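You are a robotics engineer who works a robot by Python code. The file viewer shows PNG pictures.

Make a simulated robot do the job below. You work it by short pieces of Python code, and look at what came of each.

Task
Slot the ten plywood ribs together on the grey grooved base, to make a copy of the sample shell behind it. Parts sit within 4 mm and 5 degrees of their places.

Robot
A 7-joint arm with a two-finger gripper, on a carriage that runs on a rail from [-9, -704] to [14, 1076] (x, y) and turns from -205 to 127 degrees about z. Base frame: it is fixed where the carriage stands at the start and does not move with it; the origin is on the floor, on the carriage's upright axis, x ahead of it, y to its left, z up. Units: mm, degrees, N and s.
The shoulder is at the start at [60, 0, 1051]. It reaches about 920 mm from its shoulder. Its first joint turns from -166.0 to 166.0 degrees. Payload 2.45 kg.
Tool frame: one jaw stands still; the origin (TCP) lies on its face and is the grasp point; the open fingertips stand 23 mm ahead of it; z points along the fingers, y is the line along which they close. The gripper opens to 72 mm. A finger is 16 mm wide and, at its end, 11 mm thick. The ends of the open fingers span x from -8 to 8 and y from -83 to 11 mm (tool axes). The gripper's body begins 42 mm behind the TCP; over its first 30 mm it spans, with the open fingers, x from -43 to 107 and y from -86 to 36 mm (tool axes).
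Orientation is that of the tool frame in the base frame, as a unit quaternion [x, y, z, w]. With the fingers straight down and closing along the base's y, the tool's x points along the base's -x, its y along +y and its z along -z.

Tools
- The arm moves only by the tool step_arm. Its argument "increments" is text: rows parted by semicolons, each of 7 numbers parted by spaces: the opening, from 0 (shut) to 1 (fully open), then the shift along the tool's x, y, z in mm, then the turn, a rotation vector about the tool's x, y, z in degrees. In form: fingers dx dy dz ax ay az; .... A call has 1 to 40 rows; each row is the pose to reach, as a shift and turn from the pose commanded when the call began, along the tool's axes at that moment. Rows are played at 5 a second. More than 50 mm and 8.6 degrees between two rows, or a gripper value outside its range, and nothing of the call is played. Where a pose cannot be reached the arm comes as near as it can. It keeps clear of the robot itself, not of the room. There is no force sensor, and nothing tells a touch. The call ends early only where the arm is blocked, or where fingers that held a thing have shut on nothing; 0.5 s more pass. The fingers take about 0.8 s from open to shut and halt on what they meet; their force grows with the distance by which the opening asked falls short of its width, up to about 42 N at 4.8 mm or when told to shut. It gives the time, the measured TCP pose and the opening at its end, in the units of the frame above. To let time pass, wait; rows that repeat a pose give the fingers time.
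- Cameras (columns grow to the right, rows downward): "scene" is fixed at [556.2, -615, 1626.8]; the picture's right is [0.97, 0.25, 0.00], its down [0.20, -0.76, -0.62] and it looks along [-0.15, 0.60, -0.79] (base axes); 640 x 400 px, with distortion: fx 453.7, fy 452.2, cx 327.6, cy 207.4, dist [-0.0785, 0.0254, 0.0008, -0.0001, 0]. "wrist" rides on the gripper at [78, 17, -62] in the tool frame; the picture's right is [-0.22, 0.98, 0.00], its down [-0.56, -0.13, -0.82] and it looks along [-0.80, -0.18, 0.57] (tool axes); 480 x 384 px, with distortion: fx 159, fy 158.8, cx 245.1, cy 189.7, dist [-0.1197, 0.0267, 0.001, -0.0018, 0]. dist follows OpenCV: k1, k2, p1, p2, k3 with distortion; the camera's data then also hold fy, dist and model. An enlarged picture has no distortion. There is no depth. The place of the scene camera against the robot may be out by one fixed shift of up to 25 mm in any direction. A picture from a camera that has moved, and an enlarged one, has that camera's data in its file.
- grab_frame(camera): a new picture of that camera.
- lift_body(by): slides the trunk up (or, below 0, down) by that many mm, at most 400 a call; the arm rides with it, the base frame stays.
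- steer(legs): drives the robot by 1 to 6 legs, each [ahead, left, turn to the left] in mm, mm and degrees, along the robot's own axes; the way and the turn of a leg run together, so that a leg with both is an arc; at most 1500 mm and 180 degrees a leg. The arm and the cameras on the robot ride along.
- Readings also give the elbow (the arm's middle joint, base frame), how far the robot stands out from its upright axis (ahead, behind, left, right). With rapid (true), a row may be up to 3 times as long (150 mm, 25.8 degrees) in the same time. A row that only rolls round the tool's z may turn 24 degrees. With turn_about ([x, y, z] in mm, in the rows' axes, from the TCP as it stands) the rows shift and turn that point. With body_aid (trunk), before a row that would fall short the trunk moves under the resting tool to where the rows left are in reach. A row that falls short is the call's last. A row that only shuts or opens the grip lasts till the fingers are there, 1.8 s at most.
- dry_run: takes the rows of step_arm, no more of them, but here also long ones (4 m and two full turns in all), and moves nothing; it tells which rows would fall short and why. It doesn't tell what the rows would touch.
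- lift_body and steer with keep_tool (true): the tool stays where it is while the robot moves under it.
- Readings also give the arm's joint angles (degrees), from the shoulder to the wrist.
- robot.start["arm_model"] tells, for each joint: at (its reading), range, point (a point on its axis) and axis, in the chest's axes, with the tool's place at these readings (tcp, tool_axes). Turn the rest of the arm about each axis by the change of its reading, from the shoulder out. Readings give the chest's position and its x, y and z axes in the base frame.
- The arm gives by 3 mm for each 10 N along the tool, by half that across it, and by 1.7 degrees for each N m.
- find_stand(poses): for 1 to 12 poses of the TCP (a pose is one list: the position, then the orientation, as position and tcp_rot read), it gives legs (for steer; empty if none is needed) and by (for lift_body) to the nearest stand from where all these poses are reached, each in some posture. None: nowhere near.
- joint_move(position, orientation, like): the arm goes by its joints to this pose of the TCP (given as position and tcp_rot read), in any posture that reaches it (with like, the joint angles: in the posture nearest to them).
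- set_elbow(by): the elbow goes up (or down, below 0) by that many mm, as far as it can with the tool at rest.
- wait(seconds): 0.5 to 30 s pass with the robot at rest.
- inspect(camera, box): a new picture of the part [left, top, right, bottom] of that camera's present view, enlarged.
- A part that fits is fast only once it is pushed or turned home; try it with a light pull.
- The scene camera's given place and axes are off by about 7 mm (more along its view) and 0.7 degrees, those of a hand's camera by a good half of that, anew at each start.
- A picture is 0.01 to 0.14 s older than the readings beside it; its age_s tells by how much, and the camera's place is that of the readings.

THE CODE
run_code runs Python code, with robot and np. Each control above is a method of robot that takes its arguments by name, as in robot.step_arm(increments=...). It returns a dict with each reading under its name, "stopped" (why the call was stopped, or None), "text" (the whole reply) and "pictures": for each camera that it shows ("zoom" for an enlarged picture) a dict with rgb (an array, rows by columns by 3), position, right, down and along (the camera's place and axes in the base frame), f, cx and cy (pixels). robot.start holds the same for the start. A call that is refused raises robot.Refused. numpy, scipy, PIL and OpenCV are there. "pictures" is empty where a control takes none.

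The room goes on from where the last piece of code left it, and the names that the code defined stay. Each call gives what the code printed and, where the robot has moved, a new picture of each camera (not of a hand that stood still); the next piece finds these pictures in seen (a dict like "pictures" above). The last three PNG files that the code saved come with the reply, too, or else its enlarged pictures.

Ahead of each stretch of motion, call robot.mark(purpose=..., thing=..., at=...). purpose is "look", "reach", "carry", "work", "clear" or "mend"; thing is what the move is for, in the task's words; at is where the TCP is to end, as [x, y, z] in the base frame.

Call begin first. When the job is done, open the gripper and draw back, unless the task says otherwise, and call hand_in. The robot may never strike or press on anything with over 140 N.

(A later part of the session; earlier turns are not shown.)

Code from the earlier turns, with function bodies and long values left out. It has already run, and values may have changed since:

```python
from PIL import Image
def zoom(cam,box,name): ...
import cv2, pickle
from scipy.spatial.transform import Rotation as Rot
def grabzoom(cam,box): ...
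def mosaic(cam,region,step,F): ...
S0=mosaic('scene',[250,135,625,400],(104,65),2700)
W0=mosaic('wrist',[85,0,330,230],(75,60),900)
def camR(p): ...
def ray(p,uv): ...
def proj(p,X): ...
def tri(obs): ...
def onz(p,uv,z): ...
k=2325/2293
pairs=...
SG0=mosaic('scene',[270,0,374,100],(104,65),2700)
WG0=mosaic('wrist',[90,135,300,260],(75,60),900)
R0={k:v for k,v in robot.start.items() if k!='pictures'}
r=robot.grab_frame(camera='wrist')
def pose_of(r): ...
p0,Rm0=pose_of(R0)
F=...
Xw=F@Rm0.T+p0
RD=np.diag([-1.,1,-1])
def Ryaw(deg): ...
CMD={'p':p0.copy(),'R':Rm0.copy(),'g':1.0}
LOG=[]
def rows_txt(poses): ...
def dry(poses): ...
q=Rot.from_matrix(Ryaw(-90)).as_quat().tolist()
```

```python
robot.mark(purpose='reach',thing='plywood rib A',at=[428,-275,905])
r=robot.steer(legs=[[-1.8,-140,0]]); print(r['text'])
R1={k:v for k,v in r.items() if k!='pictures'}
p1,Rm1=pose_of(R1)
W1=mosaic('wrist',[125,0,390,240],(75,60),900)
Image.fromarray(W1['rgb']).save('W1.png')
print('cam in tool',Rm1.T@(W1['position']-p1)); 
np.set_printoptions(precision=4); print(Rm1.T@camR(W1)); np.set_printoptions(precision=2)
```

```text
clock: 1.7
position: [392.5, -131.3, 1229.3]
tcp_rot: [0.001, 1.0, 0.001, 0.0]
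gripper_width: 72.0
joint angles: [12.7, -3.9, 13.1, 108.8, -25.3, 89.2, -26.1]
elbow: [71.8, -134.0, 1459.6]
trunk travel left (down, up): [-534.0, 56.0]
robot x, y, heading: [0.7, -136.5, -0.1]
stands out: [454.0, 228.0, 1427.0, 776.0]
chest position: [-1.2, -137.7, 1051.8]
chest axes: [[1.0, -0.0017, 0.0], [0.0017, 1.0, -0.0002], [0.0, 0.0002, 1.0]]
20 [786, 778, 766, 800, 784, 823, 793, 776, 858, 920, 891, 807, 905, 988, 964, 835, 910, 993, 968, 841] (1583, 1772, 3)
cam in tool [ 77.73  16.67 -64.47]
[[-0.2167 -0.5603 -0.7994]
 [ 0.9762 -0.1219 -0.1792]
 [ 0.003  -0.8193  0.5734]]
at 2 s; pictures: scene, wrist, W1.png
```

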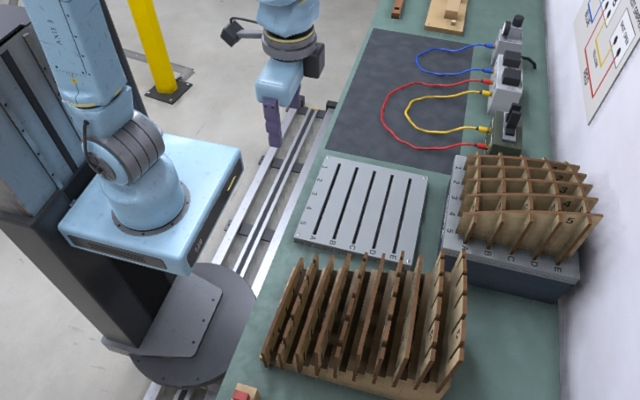

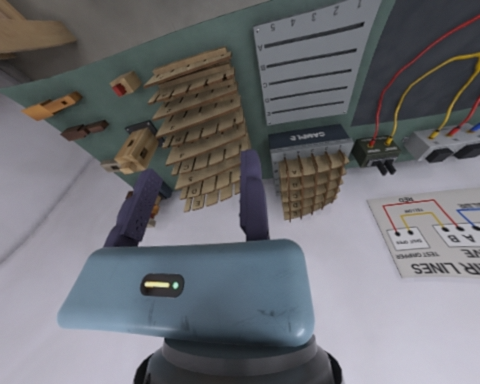

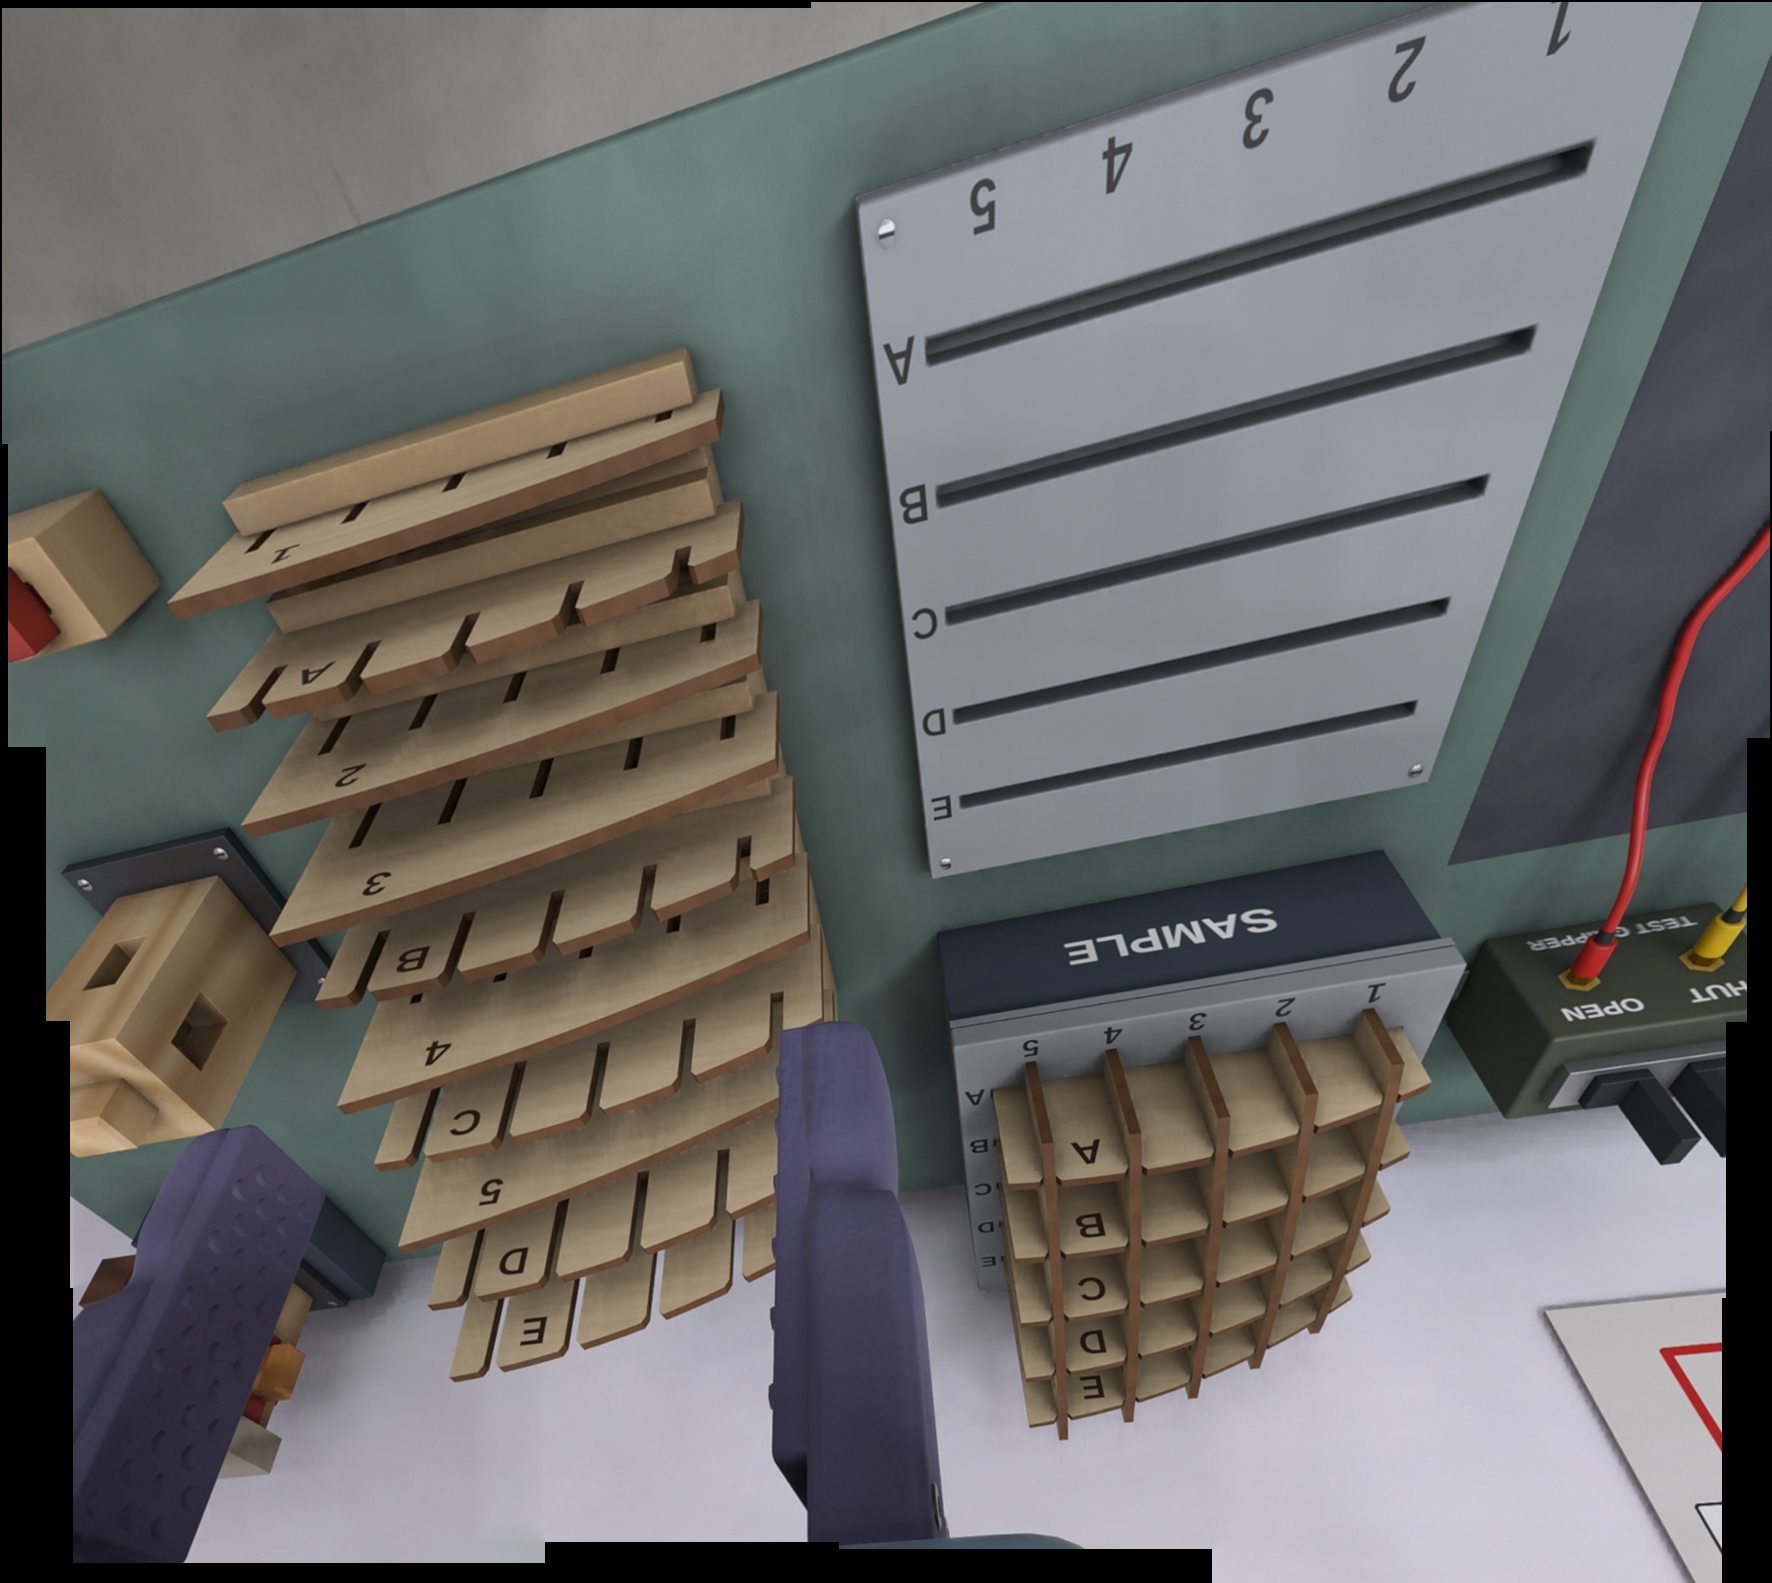

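```python
SG1=mosaic('scene',[225,20,329,155],(104,65),2700)
print(W0['position'],W1['position'])
CAMT=np.array([78.3,16.8,-63.5])
CMD['R']=Rot.from_euler('z',-0.1,degrees=True).as_matrix()@RD
CMD['p']=W1['position']-CMD['R']@CAMT
print(CMD['p'])
def play(poses,quiet=False):
    assert len(poses)<=40
    r=robot.step_arm(increments=rows_txt(poses))
    p,R,g=poses[-1]
    rr={k:v for k,v in r.items() if k!='pictures'}
    pm,Rm=pose_of(r)
    if r['stopped'] is None: CMD.update(p=np.array(p,float),R=R.copy(),g=g)
    else: print('STOPPED',r['text'])
    cp=r['pictures']['wrist'] if 'wrist' in r['pictures'] else robot.grab_frame(camera='wrist')['pictures']['wrist']
    rr['cmd']=(CMD['p'].copy(),CMD['R'].copy(),g); rr['cam']=(cp['position'],camR(cp)); LOG.append(rr)
    print('t',r['clock'],'cmd',CMD['p'],'read-cmd',pm-CMD['p'],'cam-cmd',cp['position']-CMD['R']@CAMT-CMD['p'],'rot',Rot.from_matrix(Rm@CMD['R'].T).as_rotvec(degrees=True),'w',r['gripper_width'],'j',r['joint angles'],'trunk',r['trunk travel left (down, up)'])
    return r
def path(wps,v=220.,w=36.,rad=25.,g=None,gspan=(0,1),start=None,nmin=2):
    """wps: [(p,R)], rounded corners, eased speed"""
    st=start or (CMD['p'],CMD['R'],CMD['g'])
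    P=np.array([st[0]]+[np.array(a[0],float) for a in wps]); Rs=Rot.from_matrix([st[1]]+[a[1] for a in wps])
    RV=(Rs*Rs[0].inv()).as_rotvec(degrees=True)
    Q=np.c_[P,RV]; pts=[Q[0]]
    for i in range(1,len(Q)-1):
        l0=np.linalg.norm(P[i]-P[i-1]); l1=np.linalg.norm(P[i+1]-P[i]); rr=rad[i-1] if hasattr(rad,'__len__') else rad
        a=Q[i]+(Q[i-1]-Q[i])*min(rr/l0,.5); b=Q[i]+(Q[i+1]-Q[i])*min(rr/l1,.5)
        for t in np.linspace(0,1,12): pts.append((1-t)**2*a+2*t*(1-t)*Q[i]+t*t*b)
    pts.append(Q[-1]); pts=np.array(pts); d=np.diff(pts,axis=0)
    dt=np.maximum(np.linalg.norm(d[:,:3],axis=1)/v,np.linalg.norm(d[:,3:],axis=1)/w)+1e-9
    T=np.r_[0,np.cumsum(dt)]; ta=min(0.6,T[-1]); n=max(nmin,int(np.ceil((T[-1]+ta)*5)))
    tt=np.linspace(0,n/5,1001); vel=np.clip(np.minimum(tt,n/5-tt)/max(ta,.2),0,1); s=np.cumsum(vel); s=(s-s[0])/(s[-1]-s[0])
    out=[]; g=st[2] if g is None else g
    for i in range(1,n+1):
        u=np.interp(i/5,tt,s); qq=np.array([np.interp(u*T[-1],T,pts[:,j]) for j in range(6)])
        gg=st[2]+(g-st[2])*np.clip((u-gspan[0])/(gspan[1]-gspan[0]),0,1)
        out.append((qq[:3],(Rot.from_rotvec(qq[3:],degrees=True)*Rs[0]).as_matrix(),gg))
    return out
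ps=path([((430,-262,985),Ryaw(-90.8))],g=0.25,gspan=(0,.8)); print(len(ps))
r=play(ps)
W2=mosaic('wrist',[150,0,480,260],(75,60),900)
Image.fromarray(W2['rgb']).save('W2.png')
```

```text
3 [2652, 2687, 2716] (825, 650, 3)
[ 314.9   24.4 1293.6] [ 314.8 -114.6 1293.8]
[ 393.07 -131.54 1230.3 ]
16
t 5.3 cmd [ 430. -262.  985.] read-cmd [-0.7 -0.1  1.1] cam-cmd [ 0.41 -1.86 -0.2 ] rot [-0.16  0.16 -0.17] w 17.8 j [16.0, 21.0, -2.7, 125.7, -8.4, 38.8, 61.1] trunk [-534.0, 56.0]
25 [778, 772, 774, 827, 853, 802, 837, 784, 799, 849, 904, 944, 883, 779, 861, 959, 1000, 927, 795, 852, 942, 978, 908, 787, 853] (1728, 2180, 3)
at 5 s; pictures: scene, wrist
```

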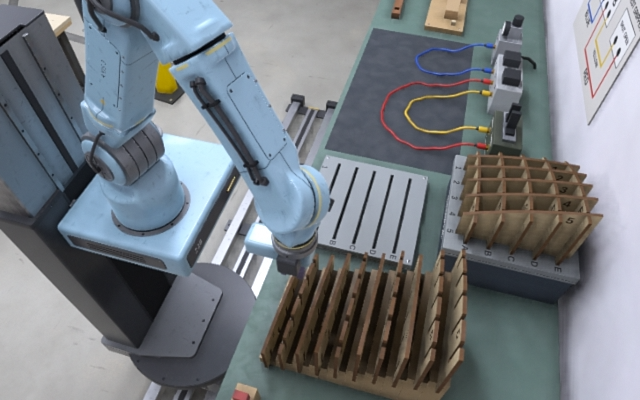

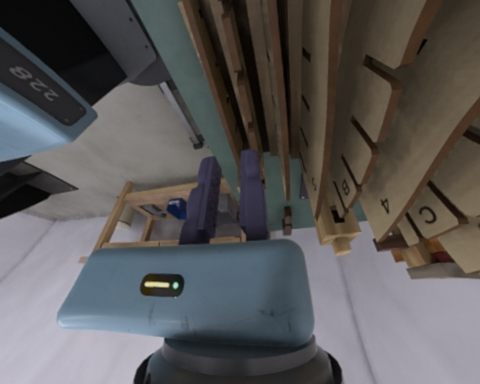

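View /workdir/runs/start0/W2.png

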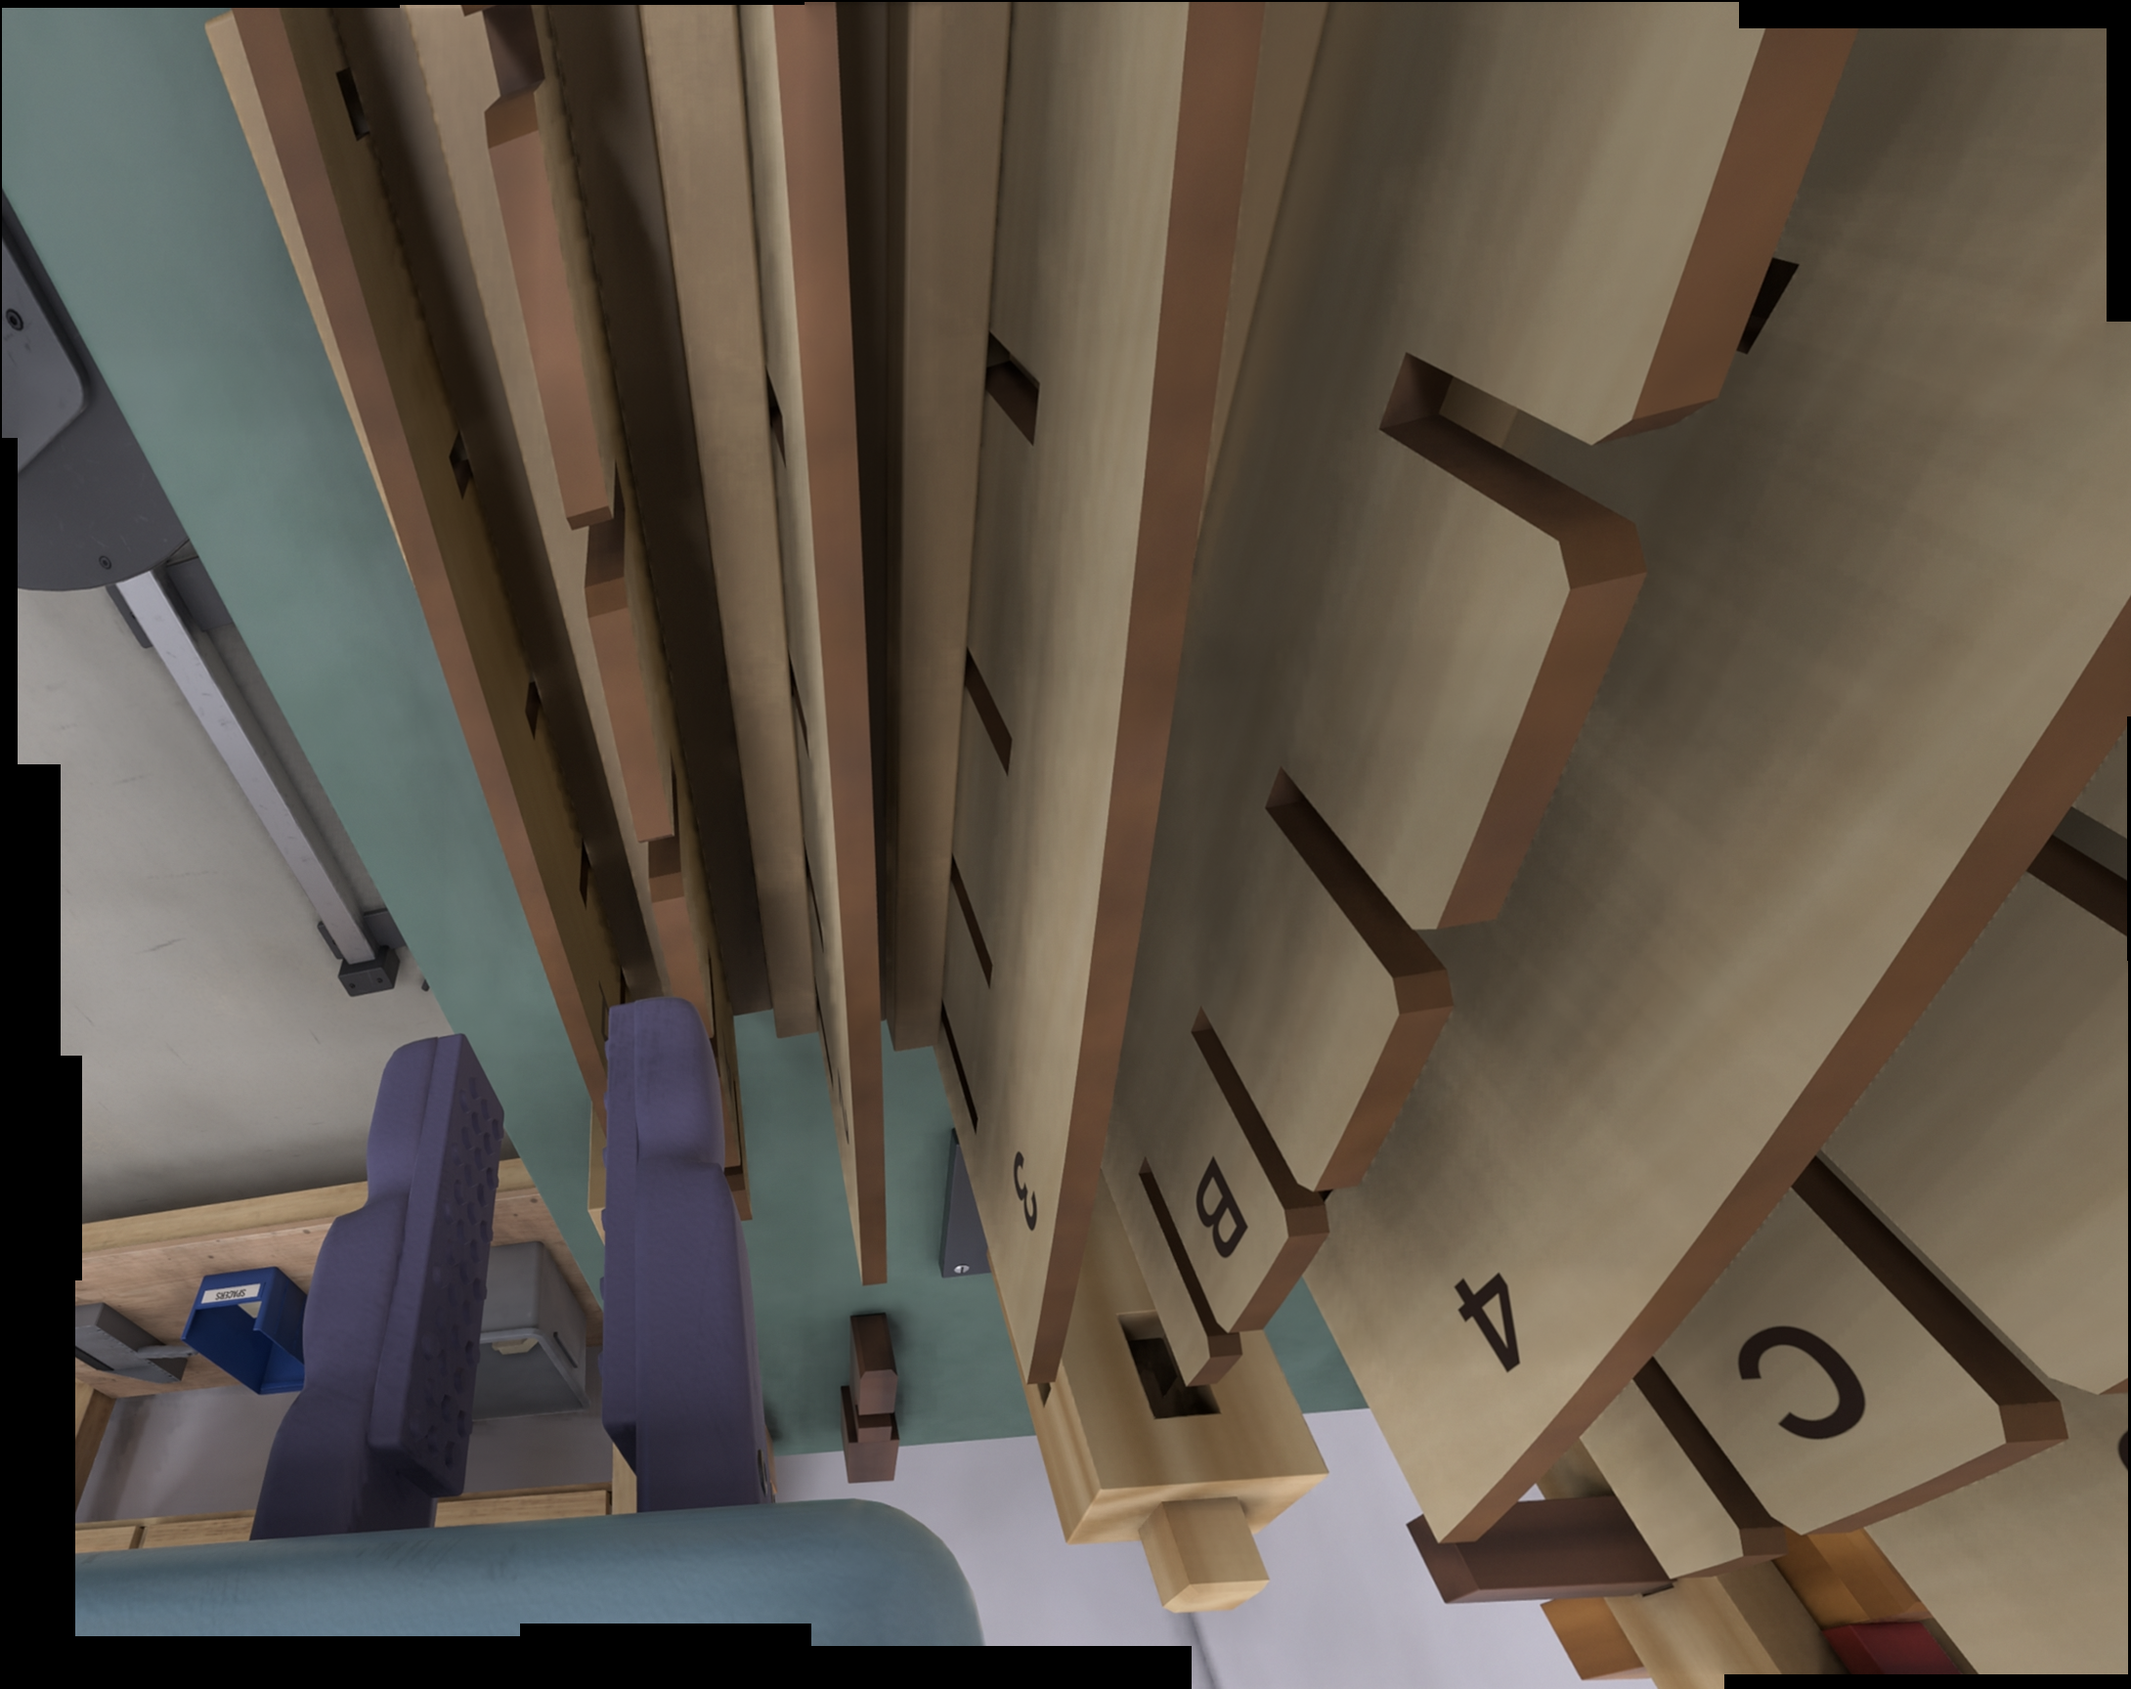

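```python
def crop(p,box,s=1,name=None,pts=None,segs=None,gamma=1.0,grid=True):
    l,t,r,b=[int(x) for x in box]; im=p['rgb'] if isinstance(p,dict) else p
    M=np.array([[s,0,-l*s],[0,s,-t*s]],float)
    o=cv2.warpAffine(im,M,(int((r-l)*s),int((b-t)*s)),flags=cv2.INTER_CUBIC)
    if gamma!=1: o=(255*(o/255.)**gamma).astype(np.uint8)
    if segs is not None:
        for sg in segs:
            a,c=sg[0],sg[1]; col=sg[2] if len(sg)>2 else (0,255,0)
            if np.all(np.abs(np.r_[a,c])<1e5): cv2.line(o,tuple(int(16*x) for x in (np.array(a)-[l,t])*s),tuple(int(16*x) for x in (np.array(c)-[l,t])*s),col,1,cv2.LINE_AA,4)
    if pts is not None:
        for a in pts:
            if np.all(np.abs(a[:2])<1e5): cv2.circle(o,tuple(int(16*x) for x in (np.array(a[:2])-[l,t])*s),20,(255,0,0) if len(a)<3 or a[2]==0 else (0,255,0),-1,cv2.LINE_AA,4)
    if grid:
        st=10 if s>=5 else 20 if s>=2.5 else 50 if s>=1 else 100
        for x in range((l//st+1)*st,r,st):
            cv2.line(o,(int((x-l)*s),0),(int((x-l)*s),8),(255,255,0),1); cv2.putText(o,str(x),(int((x-l)*s)-14,20),0,.38,(255,255,0),1)
        for y in range((t//st+1)*st,b,st):
            cv2.line(o,(0,int((y-t)*s)),(8,int((y-t)*s)),(255,255,0),1); cv2.putText(o,str(y),(10,int((y-t)*s)+4),0,.38,(255,255,0),1)
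    if name: Image.fromarray(o).save(name+'.png')
    return o
def sheet(ims,name,cols=3):
    h=max(i.shape[0] for i in ims); w=max(i.shape[1] for i in ims); rows=-(-len(ims)//cols)
    o=np.zeros((rows*(h+4),cols*(w+4),3),np.uint8)
    for k,i in enumerate(ims): o[(k//cols)*(h+4):][:i.shape[0],(k%cols)*(w+4):][:,:i.shape[1]]=i
    Image.fromarray(o).save(name+'.png')
SG2=mosaic('scene',[240,200,344,320],(104,65),2700)
sheet([crop(SG1,[0,0,650,825]),crop(SG2,[0,0,650,750])],'a',2)
sheet([crop(W1,[1520,115,1620,195],5,gamma=.7),crop(W1,[905,310,1005,390],5,gamma=.7),crop(W0,[1330,250,1430,330],5,gamma=.7),
       crop(S0,[500,170,600,250],5,gamma=.7),crop(S0,[920,260,1020,340],5,gamma=.7),crop(S0,[825,665,925,745],5,gamma=.7)],'b')
```

```text
2 [2752, 2730] (720, 631, 3)
at 5 s; pictures: a.png, b.png
```

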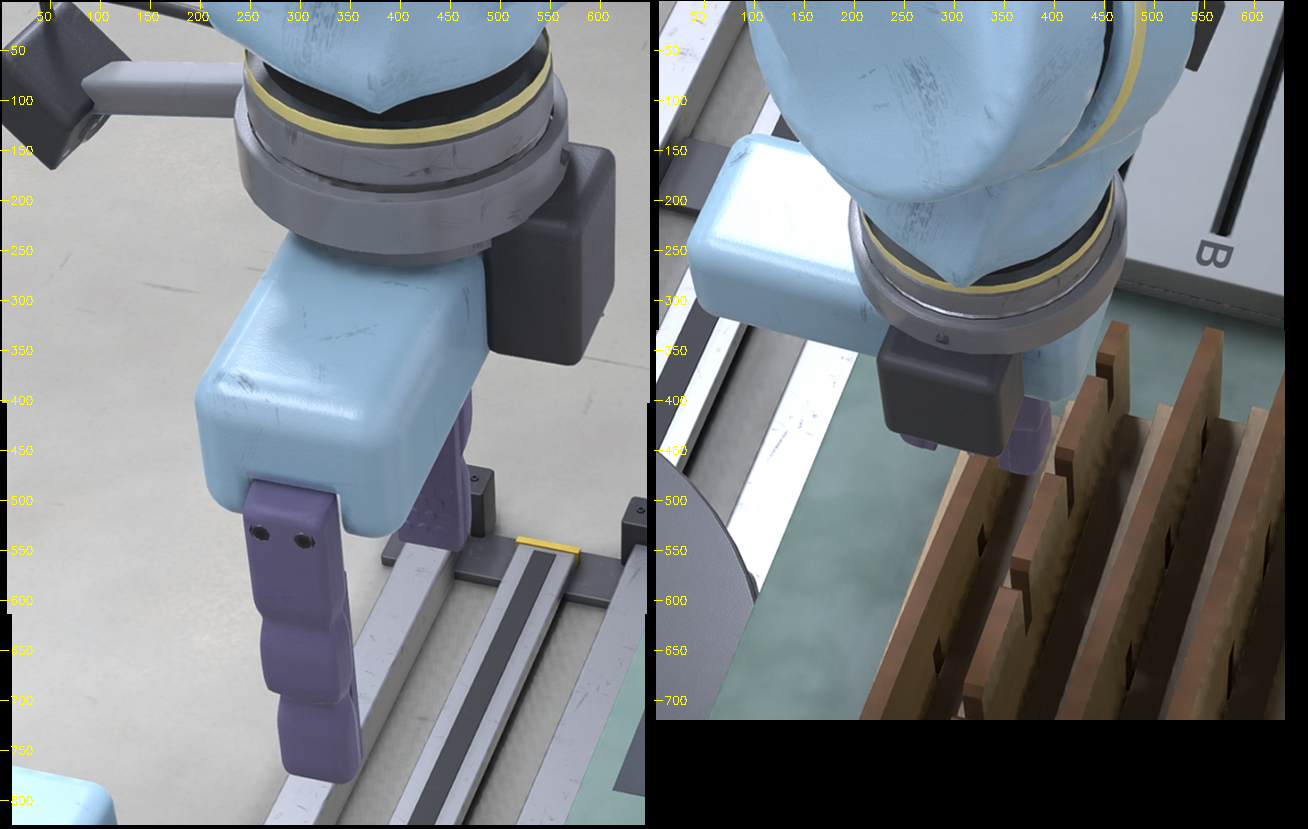

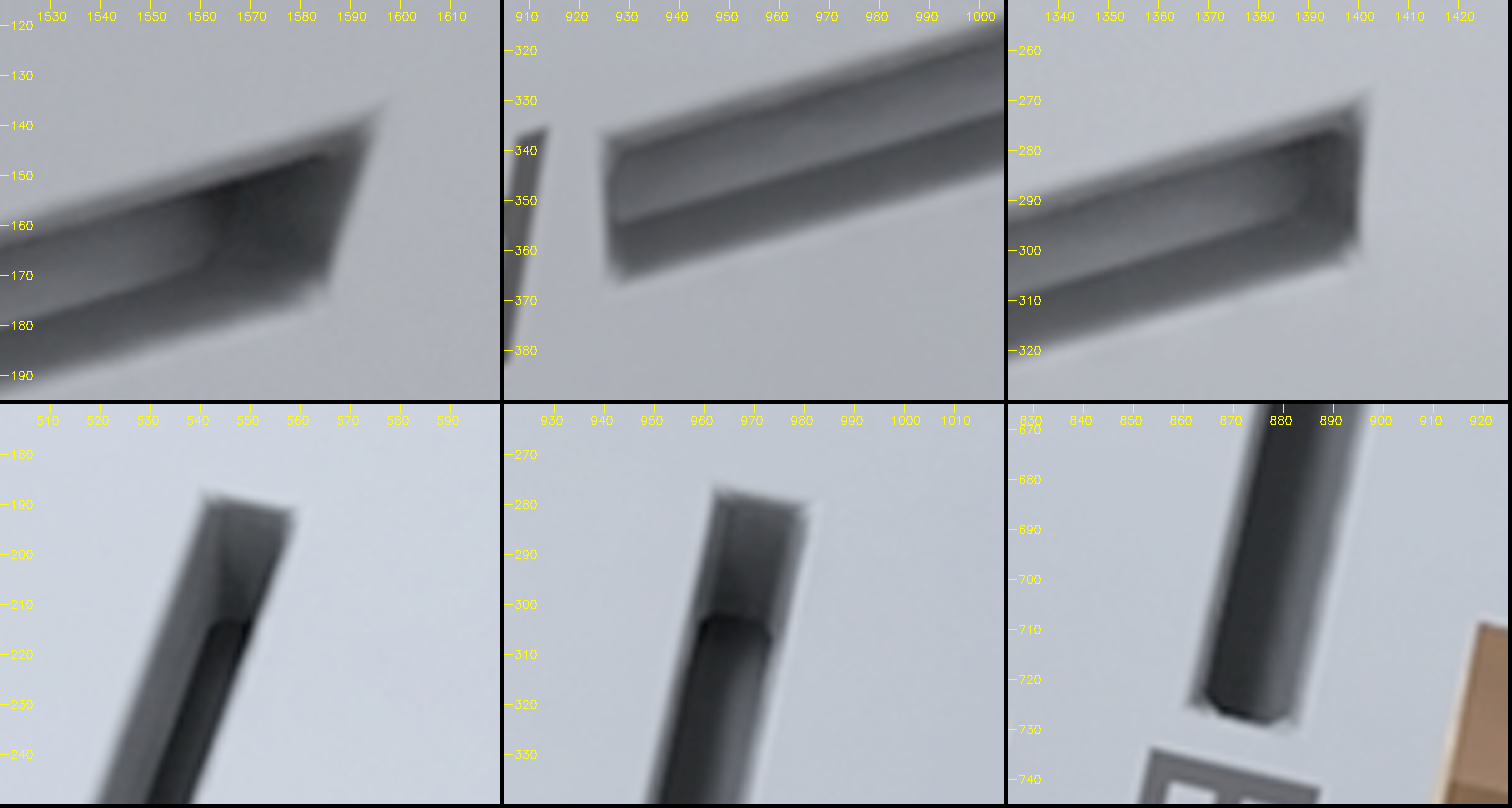

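```python
from scipy.optimize import least_squares
k2=2180/2156
OB={}
def add(view,scale,d):
    for n,uv in d.items(): OB.setdefault(n,{})[view]=np.array(uv,float)*scale
add('S',k,{'1lm':(313,739),'1lp':(328,742),'1hm':(75,1309),'1hp':(93,1314),'Alm':(402,718),'Alp':(417,721),'Ahm':(174,1311),'Ahp':(194,1315),
'2lm':(494,725),'2lp':(511,728),'2hm':(280,1311),'2hp':(300,1316),'3lm':(590,715),'3lp':(607,718),'3hm':(393,1302),'3hp':(414,1307),
'Blm':(692,708),'Blp':(709,712),'Bhm':(514,1331),'Bhp':(535,1336),'4lm':(795,714),'4lp':(813,717),'4hm':(645,1316),'4hp':(667,1321),
'Chm':(779,1341),'Chp':(802,1346),'5hm':(928,1339),'5hp':(952,1344),'Dhm':(1080,1353),'Dhp':(1105,1359),'Ehm':(1254,1354),'Ehp':(1280,1361)})
add('W1',1,{'1hm':(168,603),'1hp':(177,619),'Ahm':(207,716),'Ahp':(215,731),'2hm':(242,824),'2hp':(249,838),'3hm':(270,934),'3hp':(277,947),'Bhm':(316,999),'Bhp':(322,1010),
'4hm':(338,1104),'4hp':(344,1114),'Chm':(375,1163),'Chp':(380,1171),'5hm':(398,1245),'5hp':(403,1252),'Dhm':(428,1305),'Dhp':(433,1311),'Ehm':(450,1377),'Ehp':(455,1382),
'1lm':(716,420),'1lp':(720,438),'Alm':(737,548),'Alp':(740,564),'2lm':(756,655),'2lp':(759,669),'3lm':(774,759),'3lp':(777,771),'Blm':(792,860),'Blp':(794,871),'4lm':(807,927),'4lp':(809,937),
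's5A':(886,233),'s5E':(945,862),'s1E':(1415,770),'gA1':(1590,156),'gA5':(926,352),'gE1':(1416,707),'gE5':(961,802),'mat':(1448,864)})
add('W2',k2,{'2hm':(873,1300),'2hp':(897,1298),'3hm':(1039,1400),'3hp':(1068,1398),'Bhm':(1201,1402),'4hm':(1456,1561),'4hp':(1492,1559),'Chm':(1690,1597),'Ahp':(760,1233),
'B2a':(1423,357),'B2b':(1395,434),'B3a':(1296,776),'B3b':(1280,818),'B4a':(1215,1018),'B4b':(1205,1044),'B5a':(1158,1170),'B5b':(1152,1187),'32a':(1051,388),'32b':(1046,450),'33a':(1024,748),'33b':(1020,785),'scr':(972,1284)})
add('W1',1,{'B2a':(657,864),'B2b':(644,868),'B3a':(564,889),'B3b':(552,893),'B4a':(475,911),'B4b':(463,915),'B5a':(389,929),'B5b':(378,933),'32a':(637,766),'32b':(623,771),'33a':(543,795),'33b':(529,799),'scr':(84,884)})
add('W0',1,{'B2a':(627,922),'B2b':(616,926),'B3a':(543,945),'B3b':(531,948),'B4a':(461,964),'B4b':(450,968),'B5a':(384,980),'B5b':(374,983),'32a':(603,829),'32b':(590,833),'33a':(515,855),'33b':(503,859),'scr':(139,927),
'1hm':(126,685),'2hm':(213,887),'3hm':(245,989),'Bhm':(303,1050),'4hm':(326,1148)})
for n in ['s1A','s1E','s5A','s5E','gA1','gA5','gE1','gE5']:
    add('S',k,{n:pairs[n][0]}); add('W0',1,{n:pairs[n][1]})
add('W0',1,{'mat':(1448,909)})
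names=[n for n in OB if len(OB[n])>1]
PIC={'S':S0,'W0':W0,'W1':W1,'W2':W2}
R2={k_:v for k_,v in r.items() if k_!='pictures'}
RDG={'W0':R0,'W1':R1,'W2':R2}
RCT=Rot.from_matrix([pose_of(RDG[v])[1].T@camR(PIC[v]) for v in RDG]).mean().as_matrix()
print([pose_of(RDG[v])[1].T@(PIC[v]['position']-pose_of(RDG[v])[0]) for v in RDG])
def rv(a): return Rot.from_rotvec(a,degrees=True).as_matrix()
def pj(p,C,X):
    c=(np.atleast_2d(X)-C[0])@C[1]; return np.c_[c[:,0]/c[:,2]*p['f']+p['cx'],c[:,1]/c[:,2]*p['f']+p['cy']]
def unpack(x):
    he=(CAMT+x[:3],rv(x[3:6])@RCT); C={'S':(S0['position']+x[6:9],rv(x[9:12])@camR(S0))}; T={}
    for i,v in enumerate(RDG):
        Rt=camR(PIC[v])@RCT.T; pt=PIC[v]['position']-Rt@CAMT
        pt=pt+x[12+6*i:15+6*i]; Rt=rv(x[15+6*i:18+6*i])@Rt
        T[v]=(pt,Rt); C[v]=(pt+Rt@he[0],Rt@he[1])
    return he,C,T,dict(zip(names,x[30:].reshape(-1,3)))
FW=[((8,0,23),(962,143)),((8,-72,23),(438,238)),((-8,-72,23),(510,308))]
FS=[(SG0,'W0',(8,0,23),(579/2,689/2)),(SG0,'W0',(-8,0,23),(692/2,707/2)),(SG1,'W1',(8,0,23),(399,542)),(SG1,'W1',(-8,0,23),(463,551))]
def res(x,show=False):
    he,C,T,P=unpack(x); o=[x[:3]/3,x[3:6]/.3,x[6:9]/15,x[9:12]/.5]
    for i,v in enumerate(RDG):
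        o+= [x[12+6*i:15+6*i]/.6,x[15+6*i:18+6*i]/.08]; pm,Rm=pose_of(RDG[v])
        o+= [(T[v][0]-pm)/.8,Rot.from_matrix(T[v][1]@Rm.T).as_rotvec(degrees=True)/.12]
    for n in names:
        for v,uv in OB[n].items():
            e=pj(PIC[v],C[v],P[n])[0]-uv; o.append(e/1.0)
            if show and np.abs(e).max()>1.8: print(n,v,e)
    for X,uv in FW:
        e=pj(WG0,he,np.array(X,float))[0]-uv; o.append(e/4)
        if show: print('fw',e)
    for p,v,X,uv in FS:
        e=pj(p,C['S'],T[v][0]+T[v][1]@np.array(X,float))[0]-uv; o.append(e/2.5)
        if show: print('fs',e)
    return np.concatenate(o)
x0=np.r_[np.zeros(30),np.concatenate([tri([(PIC[v],uv) for v,uv in OB[n].items()])[0] for n in names])]
sol=least_squares(res,x0,loss='soft_l1',f_scale=2); res(sol.x,True)
he,C,T,P=unpack(sol.x); print(sol.x[:30].reshape(-1,6)); print(np.sqrt(np.diag(np.linalg.inv(sol.jac.T@sol.jac)))[:30].reshape(-1,6))
for n in names: print(n,P[n])
print({v:T[v][0] for v in T})
```

```text
[array([ 78.9 ,  16.93, -63.07]), array([ 77.73,  16.67, -64.47]), array([ 76.43,  17.53, -62.47])]
Ahp W1 [ 1.89 -0.27]
Blm S [ 1.85 -0.88]
Blm W1 [-2.9  -1.81]
Blp W1 [-2.28 -1.56]
Chm W1 [-1.83  0.67]
B2b W0 [-0.29 -2.28]
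fw [-3.65  1.43]
fw [ 1.19 -3.77]
fw [ 4.66 -0.92]
fs [ 0.17 -1.47]
fs [-0.01 -1.02]
fs [ 0.6  -1.69]
fs [-0.6   1.23]
[[ 0.62  2.39  2.42 -0.08  0.11 -0.08]
 [14.27 -1.48 12.32 -0.18 -0.66  0.86]
 [ 0.45  0.1  -0.37  0.01  0.03  0.02]
 [-0.33 -0.24  0.01  0.03 -0.04 -0.03]
 [-0.4   0.87  0.57  0.01  0.06  0.  ]]
[[0.44 0.43 0.4  0.08 0.09 0.18]
 [2.15 1.55 1.85 0.11 0.11 0.17]
 [0.44 0.42 0.42 0.05 0.06 0.05]
 [0.39 0.39 0.38 0.06 0.06 0.05]
 [0.46 0.54 0.51 0.07 0.07 0.06]]
1lm [ 399.73 -164.69  849.44]
1lp [ 404.97 -164.62  849.57]
1hm [ 397.99 -384.08  884.02]
1hp [ 403.31 -384.35  884.66]
Alm [ 431.53 -164.34  876.14]
Alp [ 436.65 -164.45  876.55]
Ahm [ 429.78 -384.28  906.69]
Ahp [ 435.46 -384.18  907.16]
2lm [ 463.79 -165.46  887.65]
2lp [ 469.26 -165.31  887.71]
2hm [ 461.91 -384.49  931.31]
2hp [ 467.6  -384.7   931.87]
3lm [ 495.44 -165.6   907.76]
3lp [ 500.82 -165.36  907.71]
3hm [ 493.87 -384.52  961.83]
3hp [ 499.72 -384.64  962.34]
Blm [ 528.17 -166.59  927.99]
Blp [ 533.54 -166.68  928.03]
Bhm [ 526.   -384.86  965.67]
Bhp [ 531.41 -385.03  966.36]
4lm [ 559.22 -165.05  934.69]
4lp [ 564.71 -164.96  935.02]
4hm [ 557.81 -384.97 1000.76]
4hp [ 563.39 -384.9  1000.98]
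Chm [ 589.87 -385.43 1008.77]
Chp [ 595.58 -385.18 1008.97]
5hm [ 622.05 -385.29 1034.45]
5hp [ 627.38 -385.35 1035.3 ]
Dhm [ 653.97 -385.04 1049.4 ]
Dhp [ 659.38 -385.14 1049.93]
Ehm [ 686.21 -385.19 1074.28]
Ehp [ 691.62 -385.34 1074.54]
s5A [371.3  -95.55 821.45]
s5E [613.08 -97.06 821.05]
s1E [615.29 145.24 819.87]
gA1 [405.79 136.42 819.35]
gA5 [404.23 -85.27 819.94]
gE1 [581.95 135.33 819.14]
gE5 [580.73 -86.09 819.86]
mat [695.65 195.3  795.4 ]
B2a [ 526.05 -227.45  914.52]
B2b [ 526.86 -234.49  912.96]
B3a [ 527.06 -272.54  917.25]
B3b [ 526.34 -278.24  918.44]
B4a [ 526.98 -317.29  919.48]
B4b [ 526.87 -323.55  919.84]
B5a [ 526.57 -361.9   919.97]
B5b [ 526.58 -367.81  920.34]
32a [ 496.   -228.86  884.98]
32b [ 495.63 -234.88  886.95]
33a [ 495.09 -272.68  893.44]
33b [ 494.95 -278.79  894.15]
scr [ 523.29 -592.99  809.48]
s1A [372.75 146.27 820.98]
{'W0': array([ 393.71,    7.79, 1229.79]), 'W1': array([ 392.72, -131.68, 1230.26]), 'W2': array([ 429.64, -263.07,  985.57])}
at 5 s; pictures: none, as the robot has not moved
```

```python
import time
ORDER=list('1A23B4C5DE')
PR={'L':np.array([220.]),'t':np.array([5.6]),'pitch':np.array([44.]),'ws':np.array([6.3]),'ch':np.array([3.,3.]),'gw':np.array([7.3]),'gl':np.array([222.])}
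botS={'1':(109,1398),'A':(203,1411),'2':(301,1429),'3':(406,1446),'B':(514,1460),'4':(625,1480),'C':(742,1496),'5':(863,1518),'D':(991,1535),'E':(1123,1556)}
for n in ORDER:
    hi=(P[n+'hm']+P[n+'hp'])/2
    o,d=C['S'][0],C['S'][1]@np.array([(botS[n][0]*k-S0['cx'])/S0['f'],(botS[n][1]*k-S0['cy'])/S0['f'],1]); bz=(o+d*(hi[1]-o[1])/d[1])[2]
    if n+'lm' in P: lz=P[n+'lm'][2]
    else:
        uv={'C':(917,701.5),'5':(1023.5,723.5),'D':(1151.5,697),'E':(1276.5,694)}[n]; d=C['S'][1]@np.array([(uv[0]*k-S0['cx'])/S0['f'],(uv[1]*k-S0['cy'])/S0['f'],1]); lz=(o+d*(hi[1]+219.6-o[1])/d[1])[2]
    PR['pose'+n]=np.array([hi[0]+.8,hi[1]+109.8,bz,0,0,-.4])
    bul=(hi[2]-lz)*.3
    PR['top'+n]=np.array([(hi[2]+lz)/2-bz+bul,(lz-hi[2])/2,-bul,0,0])
    s=np.array([2,1,0,-1,-2])*.4
    hh=np.polyval(PR['top'+n][::-1],s); PR['sl'+n]=(hh+12)/2 if n.isalpha() else hh/2
    print(n,PR['pose'+n],lz-bz,hi[2]-bz)
def outline(n,pr):
    L=pr['L'][0]/2; pt=pr['pitch'][0]; w=pr['ws'][0]/2; cu,cz=pr['ch']; co=pr['top'+n][::-1]; sl=pr['sl'+n]
    h=lambda u:(((co[0]*(u/110)+co[1])*(u/110)+co[2])*(u/110)+co[3])*(u/110)+co[4]
    V=[]
    if n.isalpha():
        V+=[(-L,0,1),(L,0,1),(L,h(L),1)]
        for i,c in enumerate(np.array([2,1,0,-1,-2])*pt):
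            V+=[(c+w+cu,h(c+w+cu),1),(c+w,h(c+w)-cz,1),(c+w,sl[i],1),(c-w,sl[i],1),(c-w,h(c-w)-cz,1),(c-w-cu,h(c-w-cu),1)]
            if i<4: V+=[(u,h(u),0) for u in c-pt*np.array([.38,.62])]
        V+=[(-L,h(-L),1)]
    else:
        cu,cz=pr.get('chn',pr['ch']); w=pr.get('wsn',pr['ws'])[0]/2
        V+=[(-L,0,1)]
        for i,c in list(enumerate(np.array([2,1,0,-1,-2])*pt))[::-1]:
            V+=[(c-w-cu,0,1),(c-w,cz,1),(c-w,sl[i],1),(c+w,sl[i],1),(c+w,cz,1),(c+w+cu,0,1)]
        V+=[(L,0,1),(L,h(L),1)]+[(u,h(u),0) for u in np.linspace(L,-L,13)[1:-1]]+[(-L,h(-L),1)]
    return np.array(V)
def rib_local(n,pr):
    V=outline(n,pr); t=pr['t'][0]/2; m=len(V)
    A=np.c_[np.full(m,-t),V[:,:2]]; B=np.c_[np.full(m,t),V[:,:2]]; sh=V[:,2]>0
    return np.concatenate([np.stack([A,np.roll(A,-1,0)],1),np.stack([B,np.roll(B,-1,0)],1),np.stack([A[sh],B[sh]],1)])
def base_local(pr):
    w=pr['gw'][0]/2; l=pr['gl'][0]/2; S=[]
    for c in np.arange(-2,3)*pr['pitch'][0]:
        S+=[[(c-w,-l+2,0),(c-w,l-2,0)],[(c+w,-l+2,0),(c+w,l-2,0)],[(c-w+1,-l,0),(c+w-1,-l,0)],[(c-w+1,l,0),(c+w-1,l,0)]]
    return np.array(S,float)
def P6(x): return x[:3],rv(x[3:6])
def to6(p,R): return np.r_[p,Rot.from_matrix(R).as_rotvec(degrees=True)]
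def inpoly(V,Q):
    x,y=Q[:,0][:,None],Q[:,1][:,None]; x1,y1=V[:,0][None],V[:,1][None]; x2,y2=np.roll(x1,-1,1),np.roll(y1,-1,1)
    with np.errstate(all='ignore'): c=((y1>y)!=(y2>y))&(x<(x2-x1)*(y-y1)/(y2-y1)+x1)
    return c.sum(1)%2==1
def hidden(X,o,ribs,pr):
    hid=np.zeros(len(X),bool); t=pr['t'][0]/2
    for n,(p,R) in ribs.items():
        V=outline(n,pr); Xl=(X-p)@R; ol=(o-p)@R; D=ol-Xl; Ln=np.linalg.norm(D,axis=1)
        for w in np.linspace(-t,t,5):
            with np.errstate(all='ignore'): s=(w-Xl[:,0])/D[:,0]
            ok=(s*Ln>.3)&(s<1)&~hid
            if ok.any(): hid[ok]|=inpoly(V,(Xl[ok]+s[ok,None]*D[ok])[:,1:])
        for e in(.4,2):
            Q=Xl+e*D/Ln[:,None]; ok=(np.abs(Q[:,0])<t)&~hid
            if ok.any(): hid[ok]|=inpoly(V,Q[ok][:,1:])
    return hid
from scipy.ndimage import map_coordinates,gaussian_filter1d
def measure(p,Cc,segW,ribs,pr,rad,step=7,keep=None,mask=None,thr=2.0):
    """edge points found near the projected model segments"""
    zc=((segW-Cc[0])@Cc[1])[...,2]
    a=pj(p,Cc,segW[:,0]); b=pj(p,Cc,segW[:,1]); ln=np.linalg.norm(a-b,axis=1); I=[];Tt=[]
    for i in np.where((zc.min(1)>5)&(ln>6))[0]:
        m=int(min(60,max(1,ln[i]//step))); s=(np.arange(m)+.5)/m
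        s=s/zc[i,1]/((1-s)/zc[i,0]+s/zc[i,1]); I+=[i]*m; Tt+=list(s)
    I=np.array(I,int);Tt=np.array(Tt)
    if len(I)==0: return None
    X=segW[I,0]*(1-Tt[:,None])+segW[I,1]*Tt[:,None]; uv=pj(p,Cc,X); H,W=p['rgb'].shape[:2]
    ok=(uv[:,0]>rad+6)&(uv[:,0]<W-rad-6)&(uv[:,1]>rad+6)&(uv[:,1]<H-rad-6)
    if keep is not None: ok&=keep(X,I)
    if mask is not None: ok&=~mask(uv,X)
    ok[ok]=~hidden(X[ok],Cc[0],ribs,pr)
    I,Tt,uv=I[ok],Tt[ok],uv[ok]
    if len(I)==0: return None
    tg=((b-a)/np.maximum(ln,1e-9)[:,None])[I]; nr=np.c_[-tg[:,1],tg[:,0]]; ss=np.arange(-rad-3,rad+3.01,.5)
    G=uv[:,None,None]+nr[:,None,None]*ss[None,:,None,None]+tg[:,None,None]*np.array([-2,-1,0,1,2])[None,None,:,None]
    pf=np.stack([map_coordinates(p['rgb'][...,c],[G[...,1],G[...,0]],order=1,output=np.float32,mode='nearest').mean(2) for c in range(3)],-1)
    g=np.linalg.norm(gaussian_filter1d(pf,1.6,axis=1,order=1),axis=-1)*2
    pk=(g>=np.roll(g,1,1))&(g>np.roll(g,-1,1))&(np.abs(ss)<=rad)[None]
    sc=np.where(pk,np.minimum(g,25)*np.exp(-.5*(ss/(rad*.8))**2)[None],0); j=np.clip(sc.argmax(1),1,len(ss)-2); ar=np.arange(len(j))
    g0,g1,g2=g[ar,j-1],g[ar,j],g[ar,j+1]; off=ss[j]+.5*.5*(g0-g2)/np.minimum(g0-2*g1+g2,-1e-6)
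    ok=(sc.max(1)>0)&(g1>thr)&(pf.sum(-1).min(1)>3)
    if not ok.any(): return None
    return dict(I=I[ok],T=Tt[ok],uv=(uv+nr*off[:,None])[ok],n=nr[ok],g=g1[ok])
def eres(m,p,Cc,segW):
    X=segW[m['I'],0]*(1-m['T'][:,None])+segW[m['I'],1]*m['T'][:,None]
    return ((pj(p,Cc,X)-m['uv'])*m['n']).sum(1)
def solve(pr,free,fun,it=6,c=1.0):
    """robust Gauss-Newton; fun gives (edge residuals, prior residuals)"""
    idx=[(n,i) for n in free for i in range(len(pr[n]))]
    for _ in range(it):
        e,q=fun(pr); r0=np.r_[e,q]
        if _%3==0:
            J=np.zeros((len(r0),len(idx)))
            for kk,(n,i) in enumerate(idx):
                pr[n][i]+=1e-3; J[:,kk]=(np.concatenate(fun(pr))-r0)/1e-3; pr[n][i]-=1e-3
        w=np.r_[1/(1+(e/c)**2),np.ones(len(q))]; Hh=J.T@(J*w[:,None])+1e-4*np.eye(len(idx)); dx=-np.linalg.solve(Hh,J.T@(w*r0))
        for kk,(n,i) in enumerate(idx): pr[n][i]+=dx[kk]
    sd=np.sqrt(np.diag(np.linalg.inv(Hh))); SD={}
    for kk,(n,i) in enumerate(idx): SD.setdefault(n,[]).append(sd[kk])
    return {n:np.array(v) for n,v in SD.items()}
for v in C: PR['cam'+v]=to6(*C[v])
PR['base']=np.array([493.1,25.,820,0,0,-.35])
def world(seg,T_): return seg@T_[1].T+T_[0]
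def draw(p,Cc,objs,ribs,pr,box=None,s=1,name=None,gamma=.8):
    sg=[]
    for W_ in objs:
        for a,b in W_:
            m=int(max(1,np.linalg.norm(a-b)//4)); X=a+(b-a)*np.linspace(0,1,m+1)[:,None]
            sg+=[(X[i],X[i+1]) for i in range(m)]
    sg=np.array(sg); sg=sg[(((sg-Cc[0])@Cc[1])[...,2]>5).all(1)]; sg=sg[~hidden(sg.mean(1),Cc[0],ribs,pr)]
    return crop(p,box or [0,0,p['rgb'].shape[1],p['rgb'].shape[0]],s,name,segs=list(zip(pj(p,Cc,sg[:,0]),pj(p,Cc,sg[:,1]))),gamma=gamma)
def allobj(pr):
    d={n:world(rib_local(n,pr),P6(pr['pose'+n])) for n in ORDER}; d['base']=world(base_local(pr),P6(pr['base'])); return d
ribs={n:P6(PR['pose'+n]) for n in ORDER}
draw(W1,P6(PR['camW1']),allobj(PR).values(),ribs,PR,[100,300,1100,1420],1.3,'a');
draw(W2,P6(PR['camW2']),allobj(PR).values(),ribs,PR,None,.7,'b');
```

```text
1 [ 401.45 -274.41  808.7     0.      0.     -0.4 ] 40.733356185472076 75.6371768653305
A [ 433.42 -274.43  822.57    0.      0.     -0.4 ] 53.56877426999017 84.35312130173668
2 [ 465.56 -274.8   833.39    0.      0.     -0.4 ] 54.26052301397851 98.19861631407821
3 [ 497.59 -274.78  845.38    0.      0.     -0.4 ] 62.386181211587996 116.7080419185503
B [ 529.51 -275.14  861.7     0.      0.     -0.4 ] 66.2872966137179 104.31712172551056
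4 [ 561.4  -275.14  871.59    0.      0.     -0.4 ] 63.09253919438049 129.27746700263992
C [ 593.52 -275.51  887.23    0.      0.     -0.4 ] 70.99416700539541 121.64308612365357
5 [ 625.51 -275.52  897.07    0.      0.     -0.4 ] 62.517334856695925 137.8061240678877
D [ 657.47 -275.29  911.3     0.      0.     -0.4 ] 76.39629610724865 138.36457544465748
E [ 689.71 -275.47  923.95    0.      0.     -0.4 ] 79.17853530190439 150.455510145041
at 5 s; pictures: a.png, b.png
```

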